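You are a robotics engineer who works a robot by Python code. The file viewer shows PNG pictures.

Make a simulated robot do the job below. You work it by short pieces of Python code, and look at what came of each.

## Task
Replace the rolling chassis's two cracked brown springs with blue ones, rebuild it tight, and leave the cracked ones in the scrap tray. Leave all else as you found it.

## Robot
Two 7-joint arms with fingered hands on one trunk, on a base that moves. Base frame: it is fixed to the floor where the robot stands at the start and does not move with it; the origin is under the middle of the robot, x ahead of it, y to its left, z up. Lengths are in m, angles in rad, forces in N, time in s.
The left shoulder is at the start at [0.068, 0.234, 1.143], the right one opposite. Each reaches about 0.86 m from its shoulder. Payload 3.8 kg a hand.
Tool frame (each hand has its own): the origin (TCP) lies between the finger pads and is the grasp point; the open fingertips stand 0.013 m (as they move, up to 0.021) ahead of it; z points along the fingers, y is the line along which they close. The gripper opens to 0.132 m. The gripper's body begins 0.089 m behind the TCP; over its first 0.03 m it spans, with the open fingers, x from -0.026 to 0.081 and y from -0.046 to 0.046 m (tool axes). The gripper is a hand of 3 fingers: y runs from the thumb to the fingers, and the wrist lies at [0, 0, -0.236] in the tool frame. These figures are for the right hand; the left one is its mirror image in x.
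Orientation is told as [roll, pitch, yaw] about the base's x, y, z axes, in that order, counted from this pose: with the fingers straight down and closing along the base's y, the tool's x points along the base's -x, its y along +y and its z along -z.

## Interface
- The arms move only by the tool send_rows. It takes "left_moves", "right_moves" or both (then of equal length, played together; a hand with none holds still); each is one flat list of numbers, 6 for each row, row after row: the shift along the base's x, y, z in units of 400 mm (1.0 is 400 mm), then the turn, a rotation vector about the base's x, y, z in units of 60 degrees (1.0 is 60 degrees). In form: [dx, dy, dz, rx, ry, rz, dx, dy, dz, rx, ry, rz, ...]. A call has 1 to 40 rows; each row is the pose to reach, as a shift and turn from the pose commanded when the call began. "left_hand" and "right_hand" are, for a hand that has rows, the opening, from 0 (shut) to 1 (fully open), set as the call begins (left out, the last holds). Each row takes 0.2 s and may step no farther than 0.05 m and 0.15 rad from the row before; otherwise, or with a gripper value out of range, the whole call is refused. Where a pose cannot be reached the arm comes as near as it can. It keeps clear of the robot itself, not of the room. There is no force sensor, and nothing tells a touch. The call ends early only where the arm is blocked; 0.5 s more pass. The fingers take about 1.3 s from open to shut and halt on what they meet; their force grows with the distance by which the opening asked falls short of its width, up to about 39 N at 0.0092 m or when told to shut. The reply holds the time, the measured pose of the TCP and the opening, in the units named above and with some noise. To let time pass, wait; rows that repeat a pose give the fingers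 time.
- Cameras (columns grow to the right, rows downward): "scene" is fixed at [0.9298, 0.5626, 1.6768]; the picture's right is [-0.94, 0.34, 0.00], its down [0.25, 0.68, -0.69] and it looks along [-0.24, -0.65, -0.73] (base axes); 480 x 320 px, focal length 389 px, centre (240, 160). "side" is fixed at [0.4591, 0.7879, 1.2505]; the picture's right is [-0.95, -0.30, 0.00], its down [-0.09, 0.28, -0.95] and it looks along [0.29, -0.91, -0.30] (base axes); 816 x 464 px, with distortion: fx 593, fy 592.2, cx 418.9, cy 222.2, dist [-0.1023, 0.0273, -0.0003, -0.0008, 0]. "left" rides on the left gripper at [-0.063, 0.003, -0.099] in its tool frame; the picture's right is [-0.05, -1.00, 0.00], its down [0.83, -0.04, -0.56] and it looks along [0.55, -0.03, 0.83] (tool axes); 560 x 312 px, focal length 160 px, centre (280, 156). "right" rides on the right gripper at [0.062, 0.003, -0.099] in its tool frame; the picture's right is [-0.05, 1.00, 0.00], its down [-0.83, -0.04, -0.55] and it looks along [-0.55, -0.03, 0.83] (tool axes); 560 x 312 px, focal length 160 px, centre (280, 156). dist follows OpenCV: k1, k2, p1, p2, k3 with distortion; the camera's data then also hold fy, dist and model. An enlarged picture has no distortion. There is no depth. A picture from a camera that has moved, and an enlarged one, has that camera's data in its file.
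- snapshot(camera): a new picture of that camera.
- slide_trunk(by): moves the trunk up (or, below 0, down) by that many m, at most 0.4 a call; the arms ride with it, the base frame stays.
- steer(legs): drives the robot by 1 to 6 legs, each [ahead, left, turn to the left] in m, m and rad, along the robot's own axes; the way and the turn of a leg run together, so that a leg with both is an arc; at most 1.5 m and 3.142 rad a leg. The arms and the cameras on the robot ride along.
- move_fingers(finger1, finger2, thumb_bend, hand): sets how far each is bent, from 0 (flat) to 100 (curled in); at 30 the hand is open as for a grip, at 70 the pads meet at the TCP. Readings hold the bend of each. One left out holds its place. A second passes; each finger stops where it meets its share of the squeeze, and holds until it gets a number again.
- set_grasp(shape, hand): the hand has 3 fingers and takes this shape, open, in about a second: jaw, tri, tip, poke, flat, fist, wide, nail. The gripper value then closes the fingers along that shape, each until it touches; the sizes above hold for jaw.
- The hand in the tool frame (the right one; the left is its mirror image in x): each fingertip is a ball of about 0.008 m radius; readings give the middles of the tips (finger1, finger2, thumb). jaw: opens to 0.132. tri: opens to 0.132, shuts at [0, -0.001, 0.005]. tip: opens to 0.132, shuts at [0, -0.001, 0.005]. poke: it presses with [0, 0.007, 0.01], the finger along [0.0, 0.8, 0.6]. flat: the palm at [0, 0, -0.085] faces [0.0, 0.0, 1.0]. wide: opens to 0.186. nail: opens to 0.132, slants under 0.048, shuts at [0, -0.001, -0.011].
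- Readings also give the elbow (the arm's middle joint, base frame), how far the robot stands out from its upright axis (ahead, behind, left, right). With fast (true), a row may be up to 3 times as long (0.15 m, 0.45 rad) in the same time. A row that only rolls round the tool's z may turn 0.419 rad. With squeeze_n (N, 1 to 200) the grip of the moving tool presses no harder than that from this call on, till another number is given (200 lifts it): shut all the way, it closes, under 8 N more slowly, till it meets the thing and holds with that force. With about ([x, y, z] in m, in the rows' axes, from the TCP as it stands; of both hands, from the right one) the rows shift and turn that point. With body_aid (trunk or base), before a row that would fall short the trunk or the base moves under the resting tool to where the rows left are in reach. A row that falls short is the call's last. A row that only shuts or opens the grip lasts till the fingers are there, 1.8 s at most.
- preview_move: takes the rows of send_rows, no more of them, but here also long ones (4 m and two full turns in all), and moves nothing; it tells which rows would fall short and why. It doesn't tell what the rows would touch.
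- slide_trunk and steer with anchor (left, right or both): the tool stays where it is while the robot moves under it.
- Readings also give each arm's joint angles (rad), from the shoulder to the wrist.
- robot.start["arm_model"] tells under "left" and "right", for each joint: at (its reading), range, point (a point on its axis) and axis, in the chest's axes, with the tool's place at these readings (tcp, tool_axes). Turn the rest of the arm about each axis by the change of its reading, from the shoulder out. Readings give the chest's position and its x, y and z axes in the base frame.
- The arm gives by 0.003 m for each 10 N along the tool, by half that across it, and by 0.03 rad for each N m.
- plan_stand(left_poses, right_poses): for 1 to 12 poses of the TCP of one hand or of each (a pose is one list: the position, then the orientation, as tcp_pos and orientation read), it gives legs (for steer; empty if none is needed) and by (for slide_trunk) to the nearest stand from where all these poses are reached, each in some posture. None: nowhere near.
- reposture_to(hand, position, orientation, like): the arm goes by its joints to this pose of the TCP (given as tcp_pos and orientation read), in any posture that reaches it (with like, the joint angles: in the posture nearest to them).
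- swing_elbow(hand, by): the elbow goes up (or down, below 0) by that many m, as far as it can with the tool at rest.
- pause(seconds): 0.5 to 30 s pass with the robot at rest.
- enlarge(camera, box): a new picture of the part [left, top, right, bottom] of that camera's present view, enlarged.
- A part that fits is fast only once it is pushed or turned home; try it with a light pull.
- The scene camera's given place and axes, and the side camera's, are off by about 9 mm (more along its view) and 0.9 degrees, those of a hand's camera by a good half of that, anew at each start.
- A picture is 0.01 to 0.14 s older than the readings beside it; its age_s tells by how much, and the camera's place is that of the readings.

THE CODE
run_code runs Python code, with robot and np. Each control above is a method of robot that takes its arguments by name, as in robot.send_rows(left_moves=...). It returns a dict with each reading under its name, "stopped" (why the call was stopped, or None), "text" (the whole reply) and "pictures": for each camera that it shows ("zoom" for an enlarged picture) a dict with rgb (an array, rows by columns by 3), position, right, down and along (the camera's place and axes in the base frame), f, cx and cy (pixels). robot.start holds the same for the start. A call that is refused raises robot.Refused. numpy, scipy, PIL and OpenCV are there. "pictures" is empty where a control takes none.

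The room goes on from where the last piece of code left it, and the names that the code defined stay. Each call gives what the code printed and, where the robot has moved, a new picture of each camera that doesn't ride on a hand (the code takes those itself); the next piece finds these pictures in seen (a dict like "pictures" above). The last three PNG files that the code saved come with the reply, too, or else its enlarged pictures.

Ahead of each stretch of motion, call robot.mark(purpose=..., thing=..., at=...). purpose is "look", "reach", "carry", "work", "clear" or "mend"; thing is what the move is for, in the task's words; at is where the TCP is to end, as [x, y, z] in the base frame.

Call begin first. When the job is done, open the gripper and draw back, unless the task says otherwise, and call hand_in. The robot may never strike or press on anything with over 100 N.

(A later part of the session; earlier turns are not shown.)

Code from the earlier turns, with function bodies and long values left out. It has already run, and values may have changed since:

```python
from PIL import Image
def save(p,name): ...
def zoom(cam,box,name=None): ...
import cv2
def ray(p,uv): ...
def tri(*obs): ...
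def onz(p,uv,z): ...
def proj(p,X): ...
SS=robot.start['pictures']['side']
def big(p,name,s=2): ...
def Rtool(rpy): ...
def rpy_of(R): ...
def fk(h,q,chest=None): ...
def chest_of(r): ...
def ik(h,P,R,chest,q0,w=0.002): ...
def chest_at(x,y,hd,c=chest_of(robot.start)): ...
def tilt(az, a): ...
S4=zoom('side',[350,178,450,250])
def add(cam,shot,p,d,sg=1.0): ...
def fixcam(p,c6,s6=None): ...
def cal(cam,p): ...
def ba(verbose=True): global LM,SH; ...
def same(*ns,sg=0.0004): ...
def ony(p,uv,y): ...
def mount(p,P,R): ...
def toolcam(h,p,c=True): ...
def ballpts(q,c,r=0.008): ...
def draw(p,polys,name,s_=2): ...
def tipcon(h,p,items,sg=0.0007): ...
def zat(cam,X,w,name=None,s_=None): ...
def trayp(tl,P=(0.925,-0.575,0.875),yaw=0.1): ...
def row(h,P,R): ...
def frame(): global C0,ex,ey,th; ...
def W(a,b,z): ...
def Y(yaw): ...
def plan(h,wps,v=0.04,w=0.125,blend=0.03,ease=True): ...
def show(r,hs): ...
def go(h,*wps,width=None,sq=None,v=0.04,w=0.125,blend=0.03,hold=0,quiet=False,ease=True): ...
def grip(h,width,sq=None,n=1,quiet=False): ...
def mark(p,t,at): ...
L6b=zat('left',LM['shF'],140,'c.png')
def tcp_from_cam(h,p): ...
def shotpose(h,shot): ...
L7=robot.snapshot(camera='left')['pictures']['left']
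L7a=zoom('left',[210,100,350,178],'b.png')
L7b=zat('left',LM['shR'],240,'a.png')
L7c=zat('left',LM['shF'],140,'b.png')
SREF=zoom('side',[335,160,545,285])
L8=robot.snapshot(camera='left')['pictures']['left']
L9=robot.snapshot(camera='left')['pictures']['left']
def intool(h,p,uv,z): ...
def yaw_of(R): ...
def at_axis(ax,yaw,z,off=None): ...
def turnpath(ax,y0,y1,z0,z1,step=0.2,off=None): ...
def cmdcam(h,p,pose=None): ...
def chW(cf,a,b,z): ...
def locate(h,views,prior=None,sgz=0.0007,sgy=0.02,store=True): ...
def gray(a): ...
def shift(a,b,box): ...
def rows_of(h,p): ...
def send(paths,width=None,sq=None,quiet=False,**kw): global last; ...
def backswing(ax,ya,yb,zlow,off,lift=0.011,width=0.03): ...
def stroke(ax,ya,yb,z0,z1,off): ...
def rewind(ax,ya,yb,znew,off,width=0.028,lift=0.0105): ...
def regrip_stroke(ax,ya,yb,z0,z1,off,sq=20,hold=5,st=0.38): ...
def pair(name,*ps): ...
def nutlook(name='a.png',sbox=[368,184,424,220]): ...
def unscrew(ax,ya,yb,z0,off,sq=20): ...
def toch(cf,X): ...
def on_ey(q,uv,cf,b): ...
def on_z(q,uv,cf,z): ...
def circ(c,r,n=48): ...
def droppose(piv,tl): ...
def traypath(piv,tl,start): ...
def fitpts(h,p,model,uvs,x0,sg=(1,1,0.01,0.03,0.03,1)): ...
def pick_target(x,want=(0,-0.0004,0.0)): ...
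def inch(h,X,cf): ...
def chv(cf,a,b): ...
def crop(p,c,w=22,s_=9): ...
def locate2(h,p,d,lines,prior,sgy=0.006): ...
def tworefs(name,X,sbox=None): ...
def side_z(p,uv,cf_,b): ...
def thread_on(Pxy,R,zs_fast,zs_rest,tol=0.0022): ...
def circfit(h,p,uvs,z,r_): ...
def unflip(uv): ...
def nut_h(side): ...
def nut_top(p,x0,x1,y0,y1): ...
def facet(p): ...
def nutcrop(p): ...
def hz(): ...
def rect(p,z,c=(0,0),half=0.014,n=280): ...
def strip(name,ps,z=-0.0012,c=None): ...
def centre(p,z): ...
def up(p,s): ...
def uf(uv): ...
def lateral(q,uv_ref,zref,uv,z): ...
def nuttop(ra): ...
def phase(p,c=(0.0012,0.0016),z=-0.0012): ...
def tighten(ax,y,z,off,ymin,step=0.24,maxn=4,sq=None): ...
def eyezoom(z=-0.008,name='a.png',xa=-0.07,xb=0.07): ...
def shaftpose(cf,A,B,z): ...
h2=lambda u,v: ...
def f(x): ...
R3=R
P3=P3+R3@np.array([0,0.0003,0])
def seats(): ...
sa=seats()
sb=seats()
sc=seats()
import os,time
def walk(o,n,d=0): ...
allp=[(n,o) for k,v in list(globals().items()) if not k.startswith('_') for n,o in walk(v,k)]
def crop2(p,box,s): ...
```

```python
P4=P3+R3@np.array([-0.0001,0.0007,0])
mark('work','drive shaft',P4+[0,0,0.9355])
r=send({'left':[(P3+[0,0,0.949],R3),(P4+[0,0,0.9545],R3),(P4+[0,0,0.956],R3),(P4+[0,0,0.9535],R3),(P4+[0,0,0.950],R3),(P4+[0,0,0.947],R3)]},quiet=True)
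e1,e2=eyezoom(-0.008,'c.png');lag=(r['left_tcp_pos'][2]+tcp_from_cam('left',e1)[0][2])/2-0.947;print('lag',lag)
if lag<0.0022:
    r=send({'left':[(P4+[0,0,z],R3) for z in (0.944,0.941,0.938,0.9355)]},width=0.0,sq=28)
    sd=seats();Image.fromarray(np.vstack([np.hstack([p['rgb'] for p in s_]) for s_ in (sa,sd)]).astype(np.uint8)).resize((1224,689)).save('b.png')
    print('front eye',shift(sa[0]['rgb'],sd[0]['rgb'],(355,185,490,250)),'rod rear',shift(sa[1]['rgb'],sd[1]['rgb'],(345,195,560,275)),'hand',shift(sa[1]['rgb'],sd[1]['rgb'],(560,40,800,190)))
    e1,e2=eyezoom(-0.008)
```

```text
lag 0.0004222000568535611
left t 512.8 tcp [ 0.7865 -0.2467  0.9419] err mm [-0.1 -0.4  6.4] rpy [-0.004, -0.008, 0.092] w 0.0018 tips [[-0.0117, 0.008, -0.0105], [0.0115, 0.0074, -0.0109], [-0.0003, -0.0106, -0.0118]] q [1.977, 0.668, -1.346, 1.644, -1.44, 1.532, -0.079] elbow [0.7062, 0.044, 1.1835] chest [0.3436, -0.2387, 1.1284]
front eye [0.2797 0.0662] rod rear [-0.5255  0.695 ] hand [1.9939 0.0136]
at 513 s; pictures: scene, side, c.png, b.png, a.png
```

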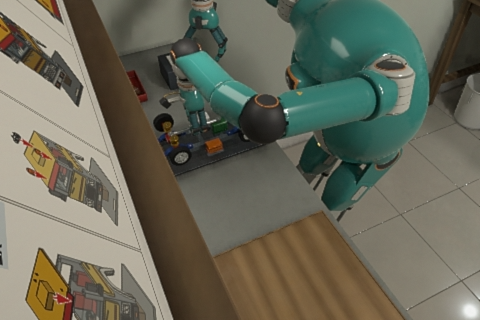

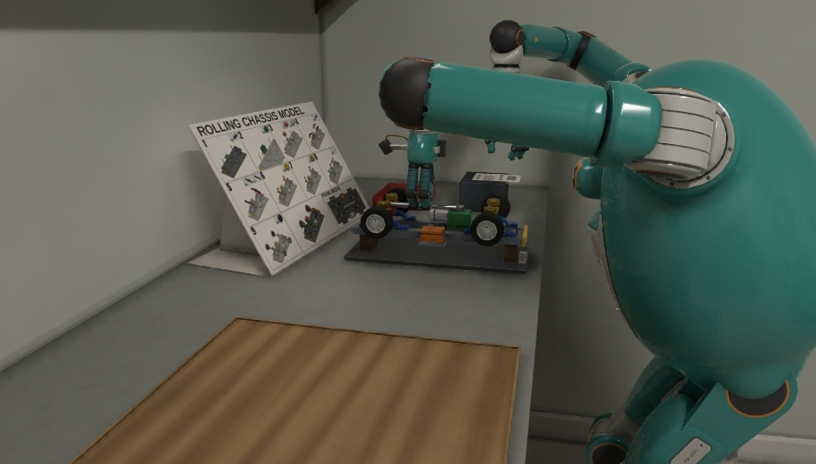

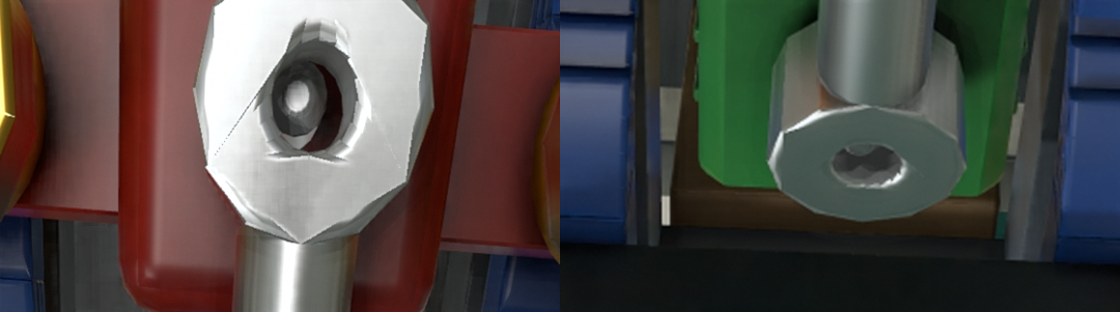

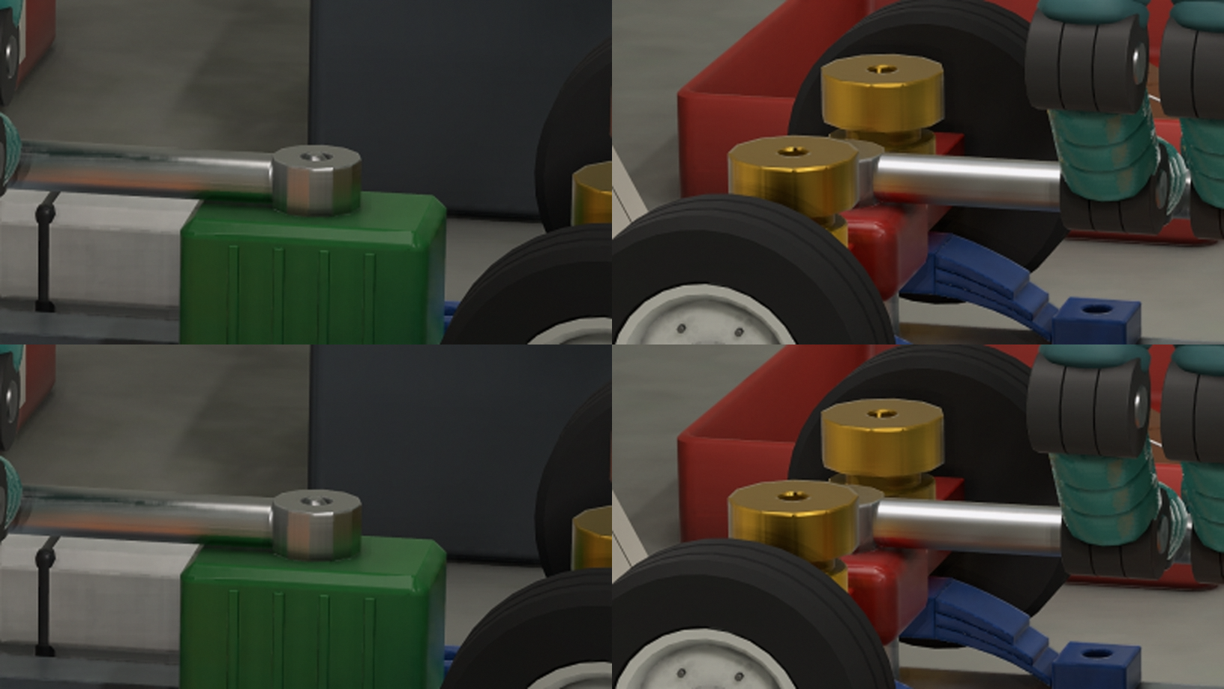

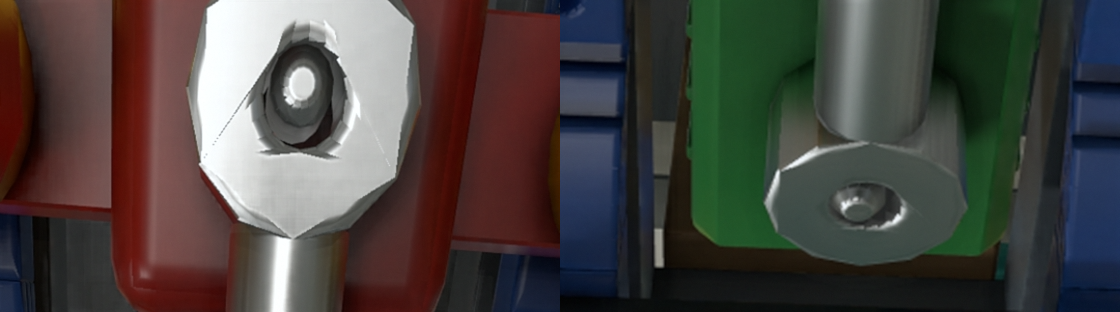

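```python
def rel(s0,s1): return [np.round(shift(s0[i]['rgb'],s1[i]['rgb'],bx)[1]/-10.8,2) for i,bx in ((0,(355,185,490,250)),(1,(345,195,560,275)),(1,(560,40,800,190)))]
r=send({'left':[(P4+[0,0,z],R3) for z in (0.939,0.942,0.9434)]});se=seats();print('front eye, rear rod, hand (mm up)',rel(sd,se))
r=send({'left':[(P4+[0,0,0.9440],R3)]});sf=seats();print('front eye, rear rod, hand (mm up)',rel(sd,sf))
```

```text
left t 513.7 tcp [ 0.7869 -0.2476  0.9424] err mm [ 0.3 -1.3 -1. ] rpy [-0.001, -0.002, 0.09] w 0.0012 tips [[-0.0117, 0.008, -0.0105], [0.0115, 0.0074, -0.0109], [-0.0003, -0.0106, -0.0118]] q [1.981, 0.67, -1.346, 1.644, -1.435, 1.539, -0.079] elbow [0.7067, 0.0401, 1.1848] chest [0.3451, -0.2399, 1.1278]
front eye, rear rod, hand (mm up) [np.float32(0.12), np.float32(0.06), np.float32(0.36)]
left t 514.2 tcp [ 0.7871 -0.2472  0.9436] err mm [ 0.5 -0.9 -0.4] rpy [0.001, -0.002, 0.09] w 0.0017 tips [[-0.0117, 0.008, -0.0105], [0.0115, 0.0074, -0.0109], [-0.0003, -0.0106, -0.0118]] q [1.983, 0.668, -1.344, 1.641, -1.433, 1.541, -0.082] elbow [0.7067, 0.0401, 1.1848] chest [0.3446, -0.2399, 1.1279]
front eye, rear rod, hand (mm up) [np.float32(0.92), np.float32(0.47), np.float32(1.12)]
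at 514 s; pictures: scene, side, 877_zoom.png, 880_zoom.png, 882_zoom.png
```

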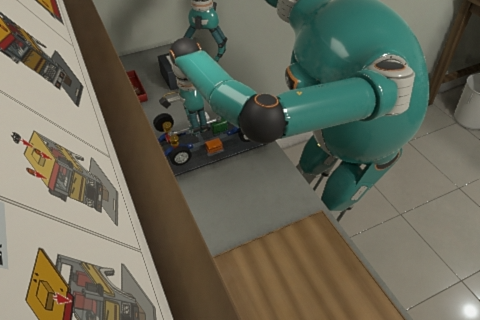

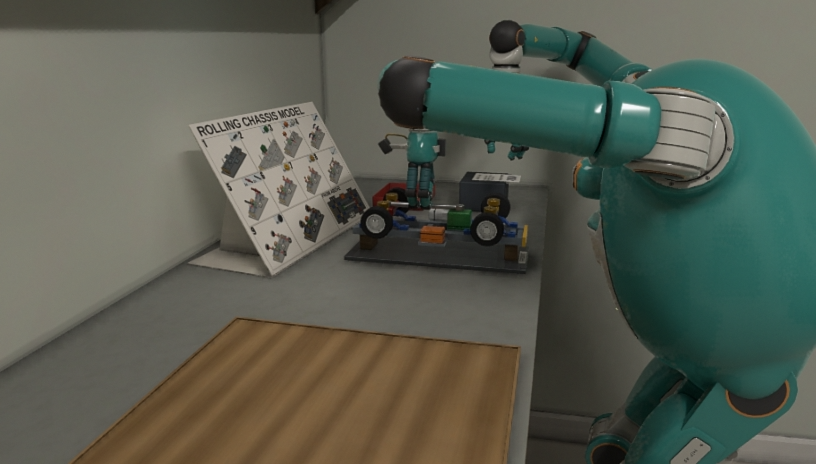

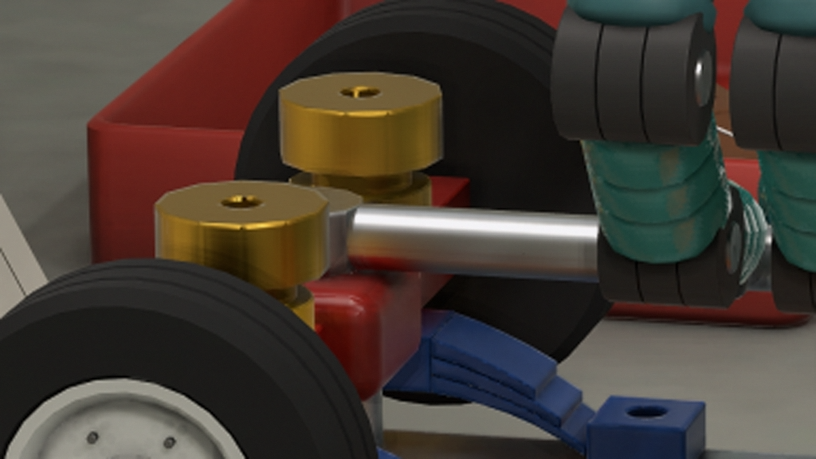

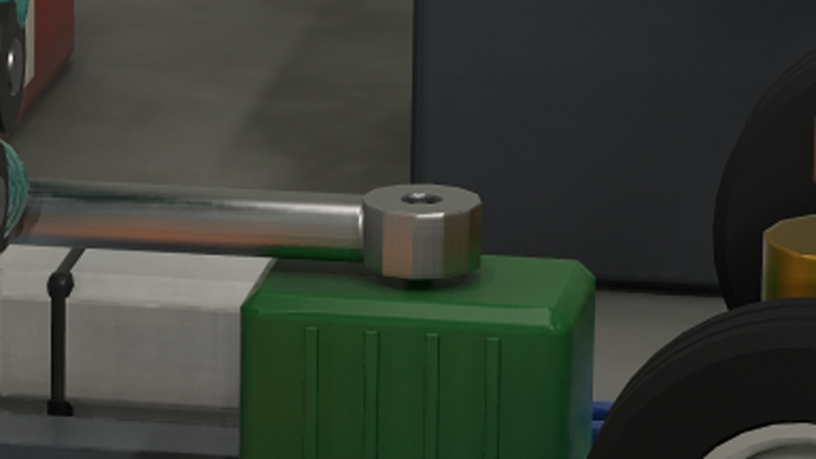

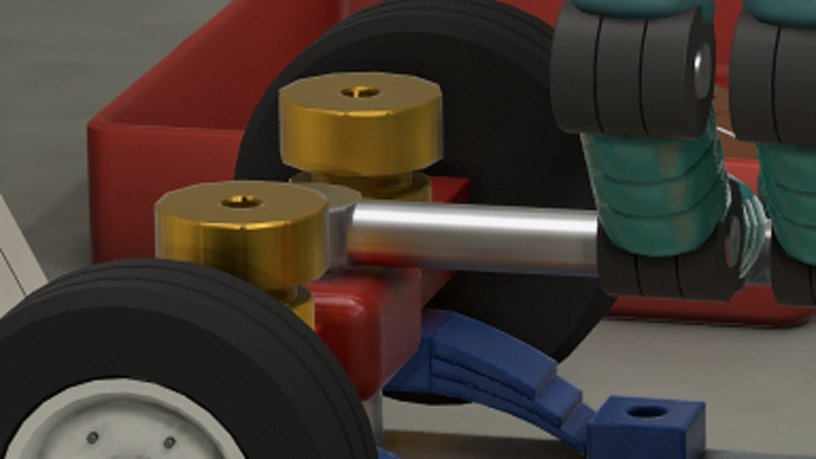

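```python
mark('work','drive shaft',P4+[0,0,0.9405])
r=send({'left':[(P4+[0,0,z],R3) for z in (0.942,0.9405)]},quiet=True)
mark('clear','drive shaft',[0.74,-0.12,1.10])
r=send({'left':[(P4+[0,0,z],R3) for z in (0.9415,0.9425,0.943)]},width=0.03)
sg=seats();print(rel(sd,sg)[:2])
r=go('left',(P4+[0,0,1.01],R3),quiet=True,ease=False,v=0.025)
pl=robot.snapshot(camera='left')['pictures']['left'];big(pl,'a.png')
g1=zoom('left',[215,0,365,84]);g2=zoom('left',[225,140,335,215]);pair('b.png',g1,g2)
r=go('left',(np.array([0.775,-0.22,1.06]),R3),(np.array([0.68,-0.02,1.10]),Y(0.1)),width=0.07,blend=0.04)
zoom('side',[335,165,545,285],'c.png')
```

```text
left t 515.9 tcp [ 0.7867 -0.2465  0.943 ] err mm [ 0.1 -0.2  0. ] rpy [0.003, 0.0, 0.091] w 0.023 tips [[-0.0126, 0.0213, -0.0115], [0.0123, 0.023, -0.0106], [-0.0002, -0.0243, -0.0103]] q [1.997, 0.67, -1.363, 1.646, -1.422, 1.525, -0.079] elbow [0.707, 0.0431, 1.1893] chest [0.3444, -0.2403, 1.1274]
[np.float32(-0.08), np.float32(-0.05)]
left t 519.1 tcp [ 0.6786 -0.0221  1.1005] err mm [-1.4 -2.1  0.5] rpy [0.001, 0.0, 0.097] w 0.0703 tips [[-0.0123, 0.043, 0.0031], [0.0114, 0.0427, 0.0045], [-0.0004, -0.0436, 0.0034]] q [2.077, 1.464, -1.072, 2.142, -1.019, 1.799, -0.223] elbow [0.5621, 0.2407, 1.2534] chest [0.3443, -0.2401, 1.1275]
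at 519 s; pictures: scene, side, a.png, b.png, c.png
```

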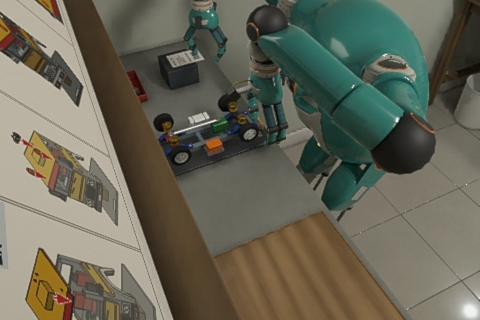

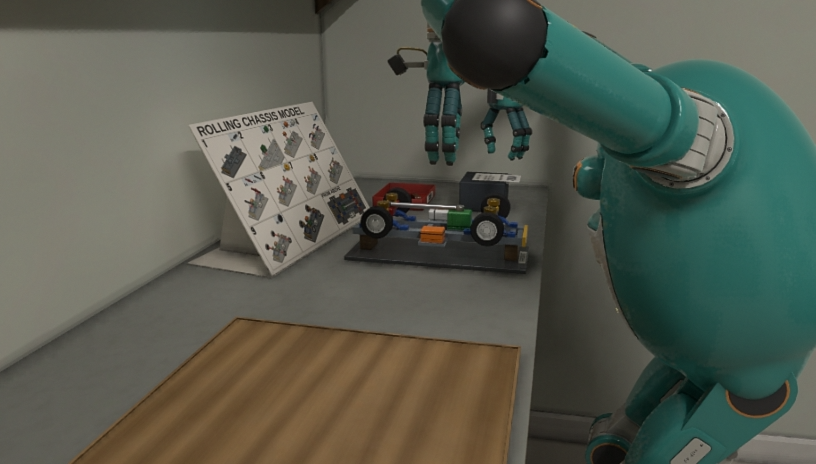

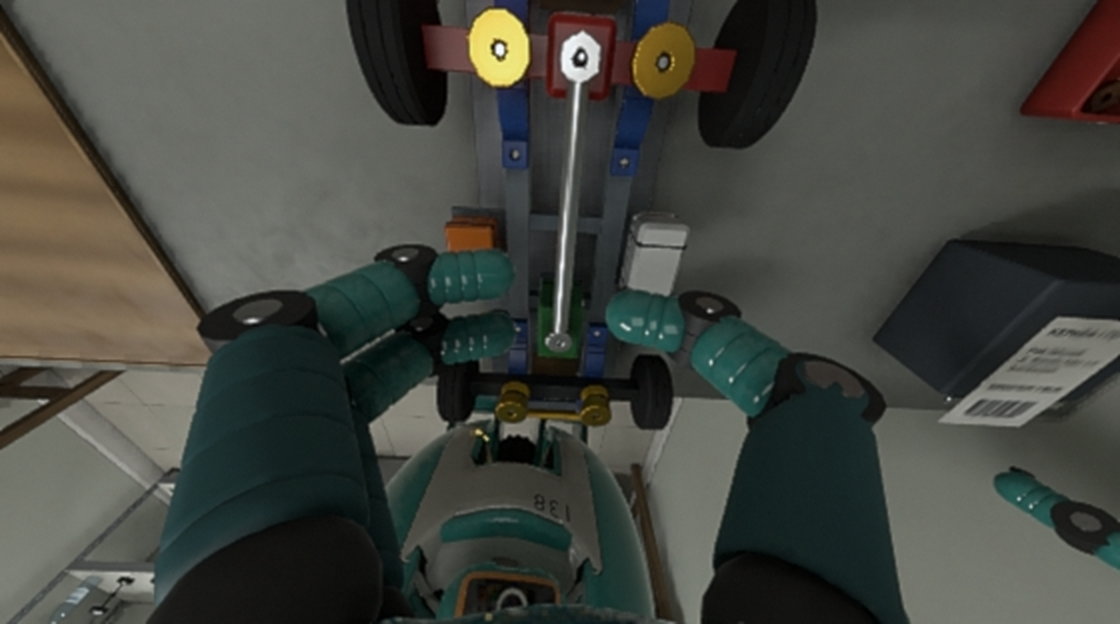

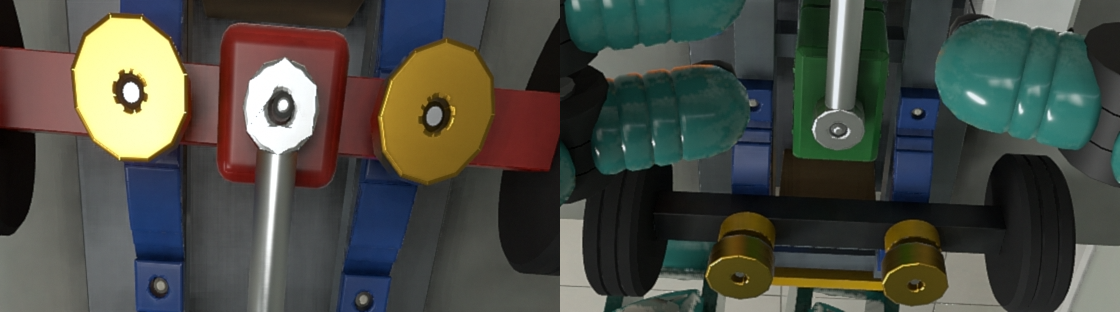

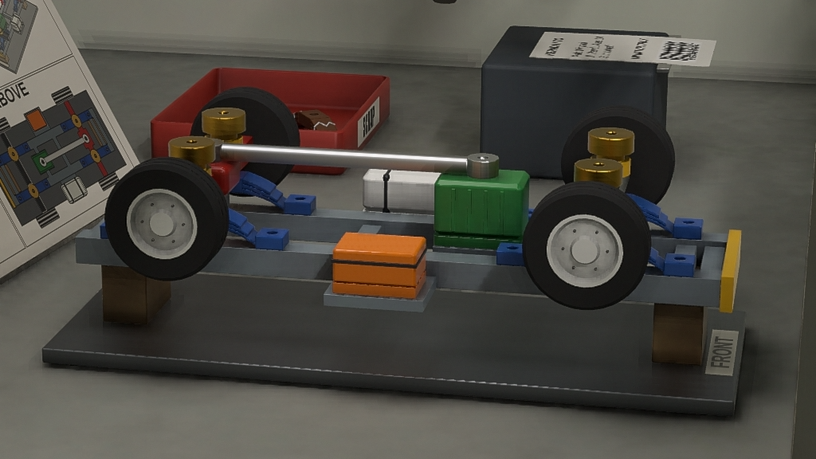

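```python
def boxof(p,base):
    k=p['f']/base['f'];H,W=p['rgb'].shape[:2];l=base['cx']-p['cx']/k;t=base['cy']-p['cy']/k;return [l,t,l+W/k,t+H/k]
bx=boxof(S4,SS);print(bx)
n4=zoom('side',[int(round(v)) for v in (352,181,482,255)]) if False else None
X0=np.array([0.80,-0.24,0.94])
n4=zoom('side',[350,180,475,250]);print(n4['f'],S4['f'])
# resample the new picture into the old one's pixels
Hh,Ww=S4['rgb'].shape[:2];uu,vv=np.meshgrid(np.arange(Ww),np.arange(Hh))
D=np.array(S4['along'])+((uu-S4['cx'])/S4['f'])[...,None]*np.array(S4['right'])+((vv-S4['cy'])/S4['f'])[...,None]*np.array(S4['down'])
uv=proj(n4,(np.array(S4['position'])+D).reshape(-1,3)).reshape(Hh,Ww,2).astype(np.float32)
w4=cv2.remap(n4['rgb'].astype(np.uint8),uv[...,0],uv[...,1],cv2.INTER_CUBIC)
Image.fromarray(np.vstack([S4['rgb'].astype(np.uint8),w4])).save('a.png')
for n,b_ in dict(nutL=(255,138,338,175),nutR=(312,92,390,140),wheelL=(185,225,310,345),engine=(705,215,810,300),battery=(525,300,690,410),eyeF=(752,170,812,212),rod=(400,150,700,195)).items(): print(n,shift(S4['rgb'],w4,b_))
pr=robot.snapshot(camera='right')['pictures']['right'];pl=robot.snapshot(camera='left')['pictures']['left']
t1=zat('right',np.array([0.88,-0.56,0.86]),190);t2=zat('left',np.array([0.78,-0.24,0.92]),220)
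Image.fromarray(np.vstack([np.hstack([pr['rgb'],t1['rgb']]),np.hstack([pl['rgb'],t2['rgb']])]).astype(np.uint8)).save('b.png')
pair('c.png',robot.start['pictures']['scene'],robot.snapshot(camera='scene')['pictures']['scene'])
```

```text
[335.79724337374967, 177.8795786792603, 464.1801464540606, 250.0949616619352]
3865.4 3769.1
nutL [5.6779 1.0083]
nutR [5.4023 1.3029]
wheelL [5.4129 0.4512]
engine [7.2777 0.556 ]
battery [8.1052 0.7506]
eyeF [7.5787 0.5693]
rod [0.7378 0.8885]
at 519 s; pictures: a.png, b.png, c.png
```

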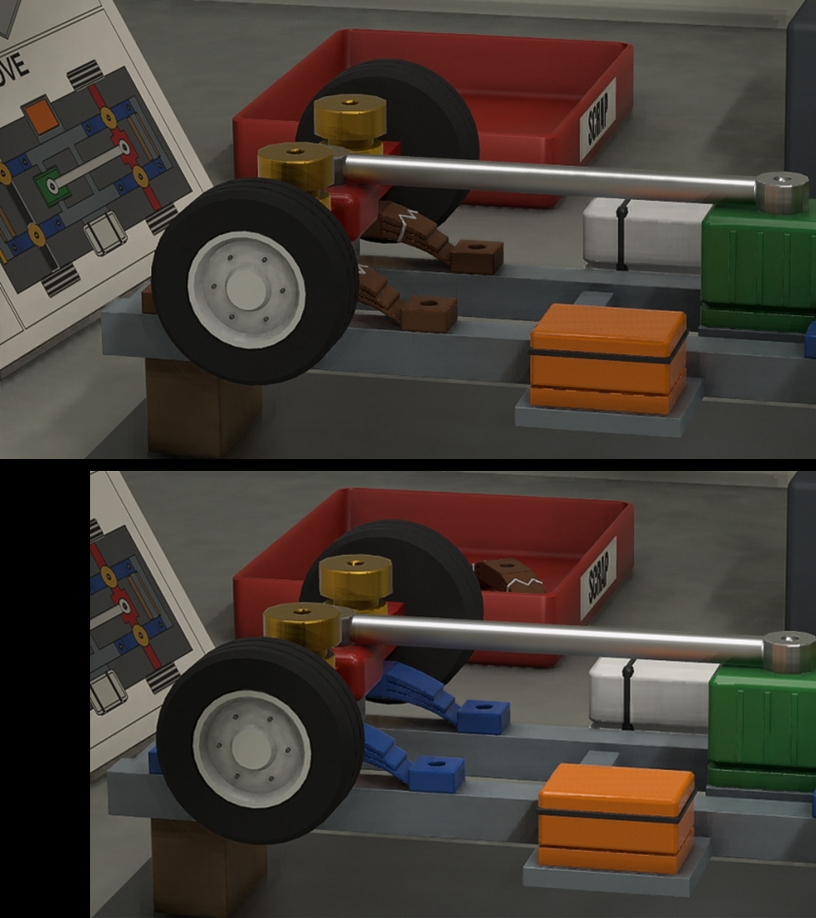

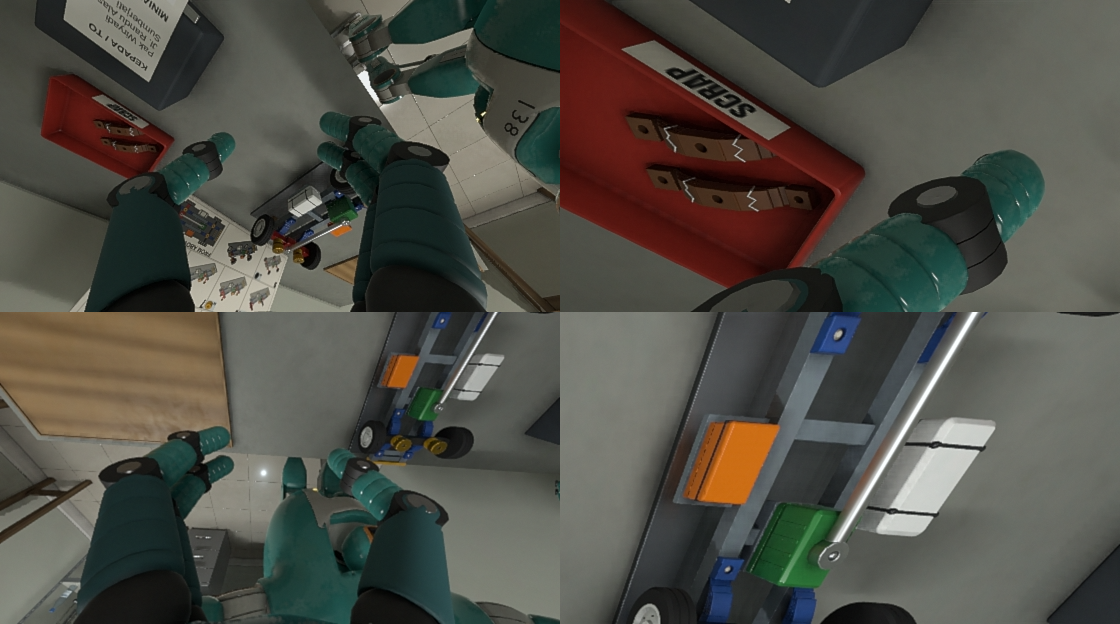

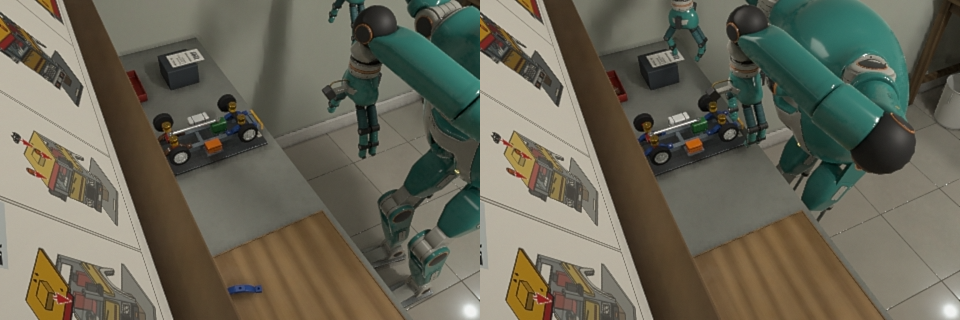

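Request:
hand_in()

```text
Handed in.
```

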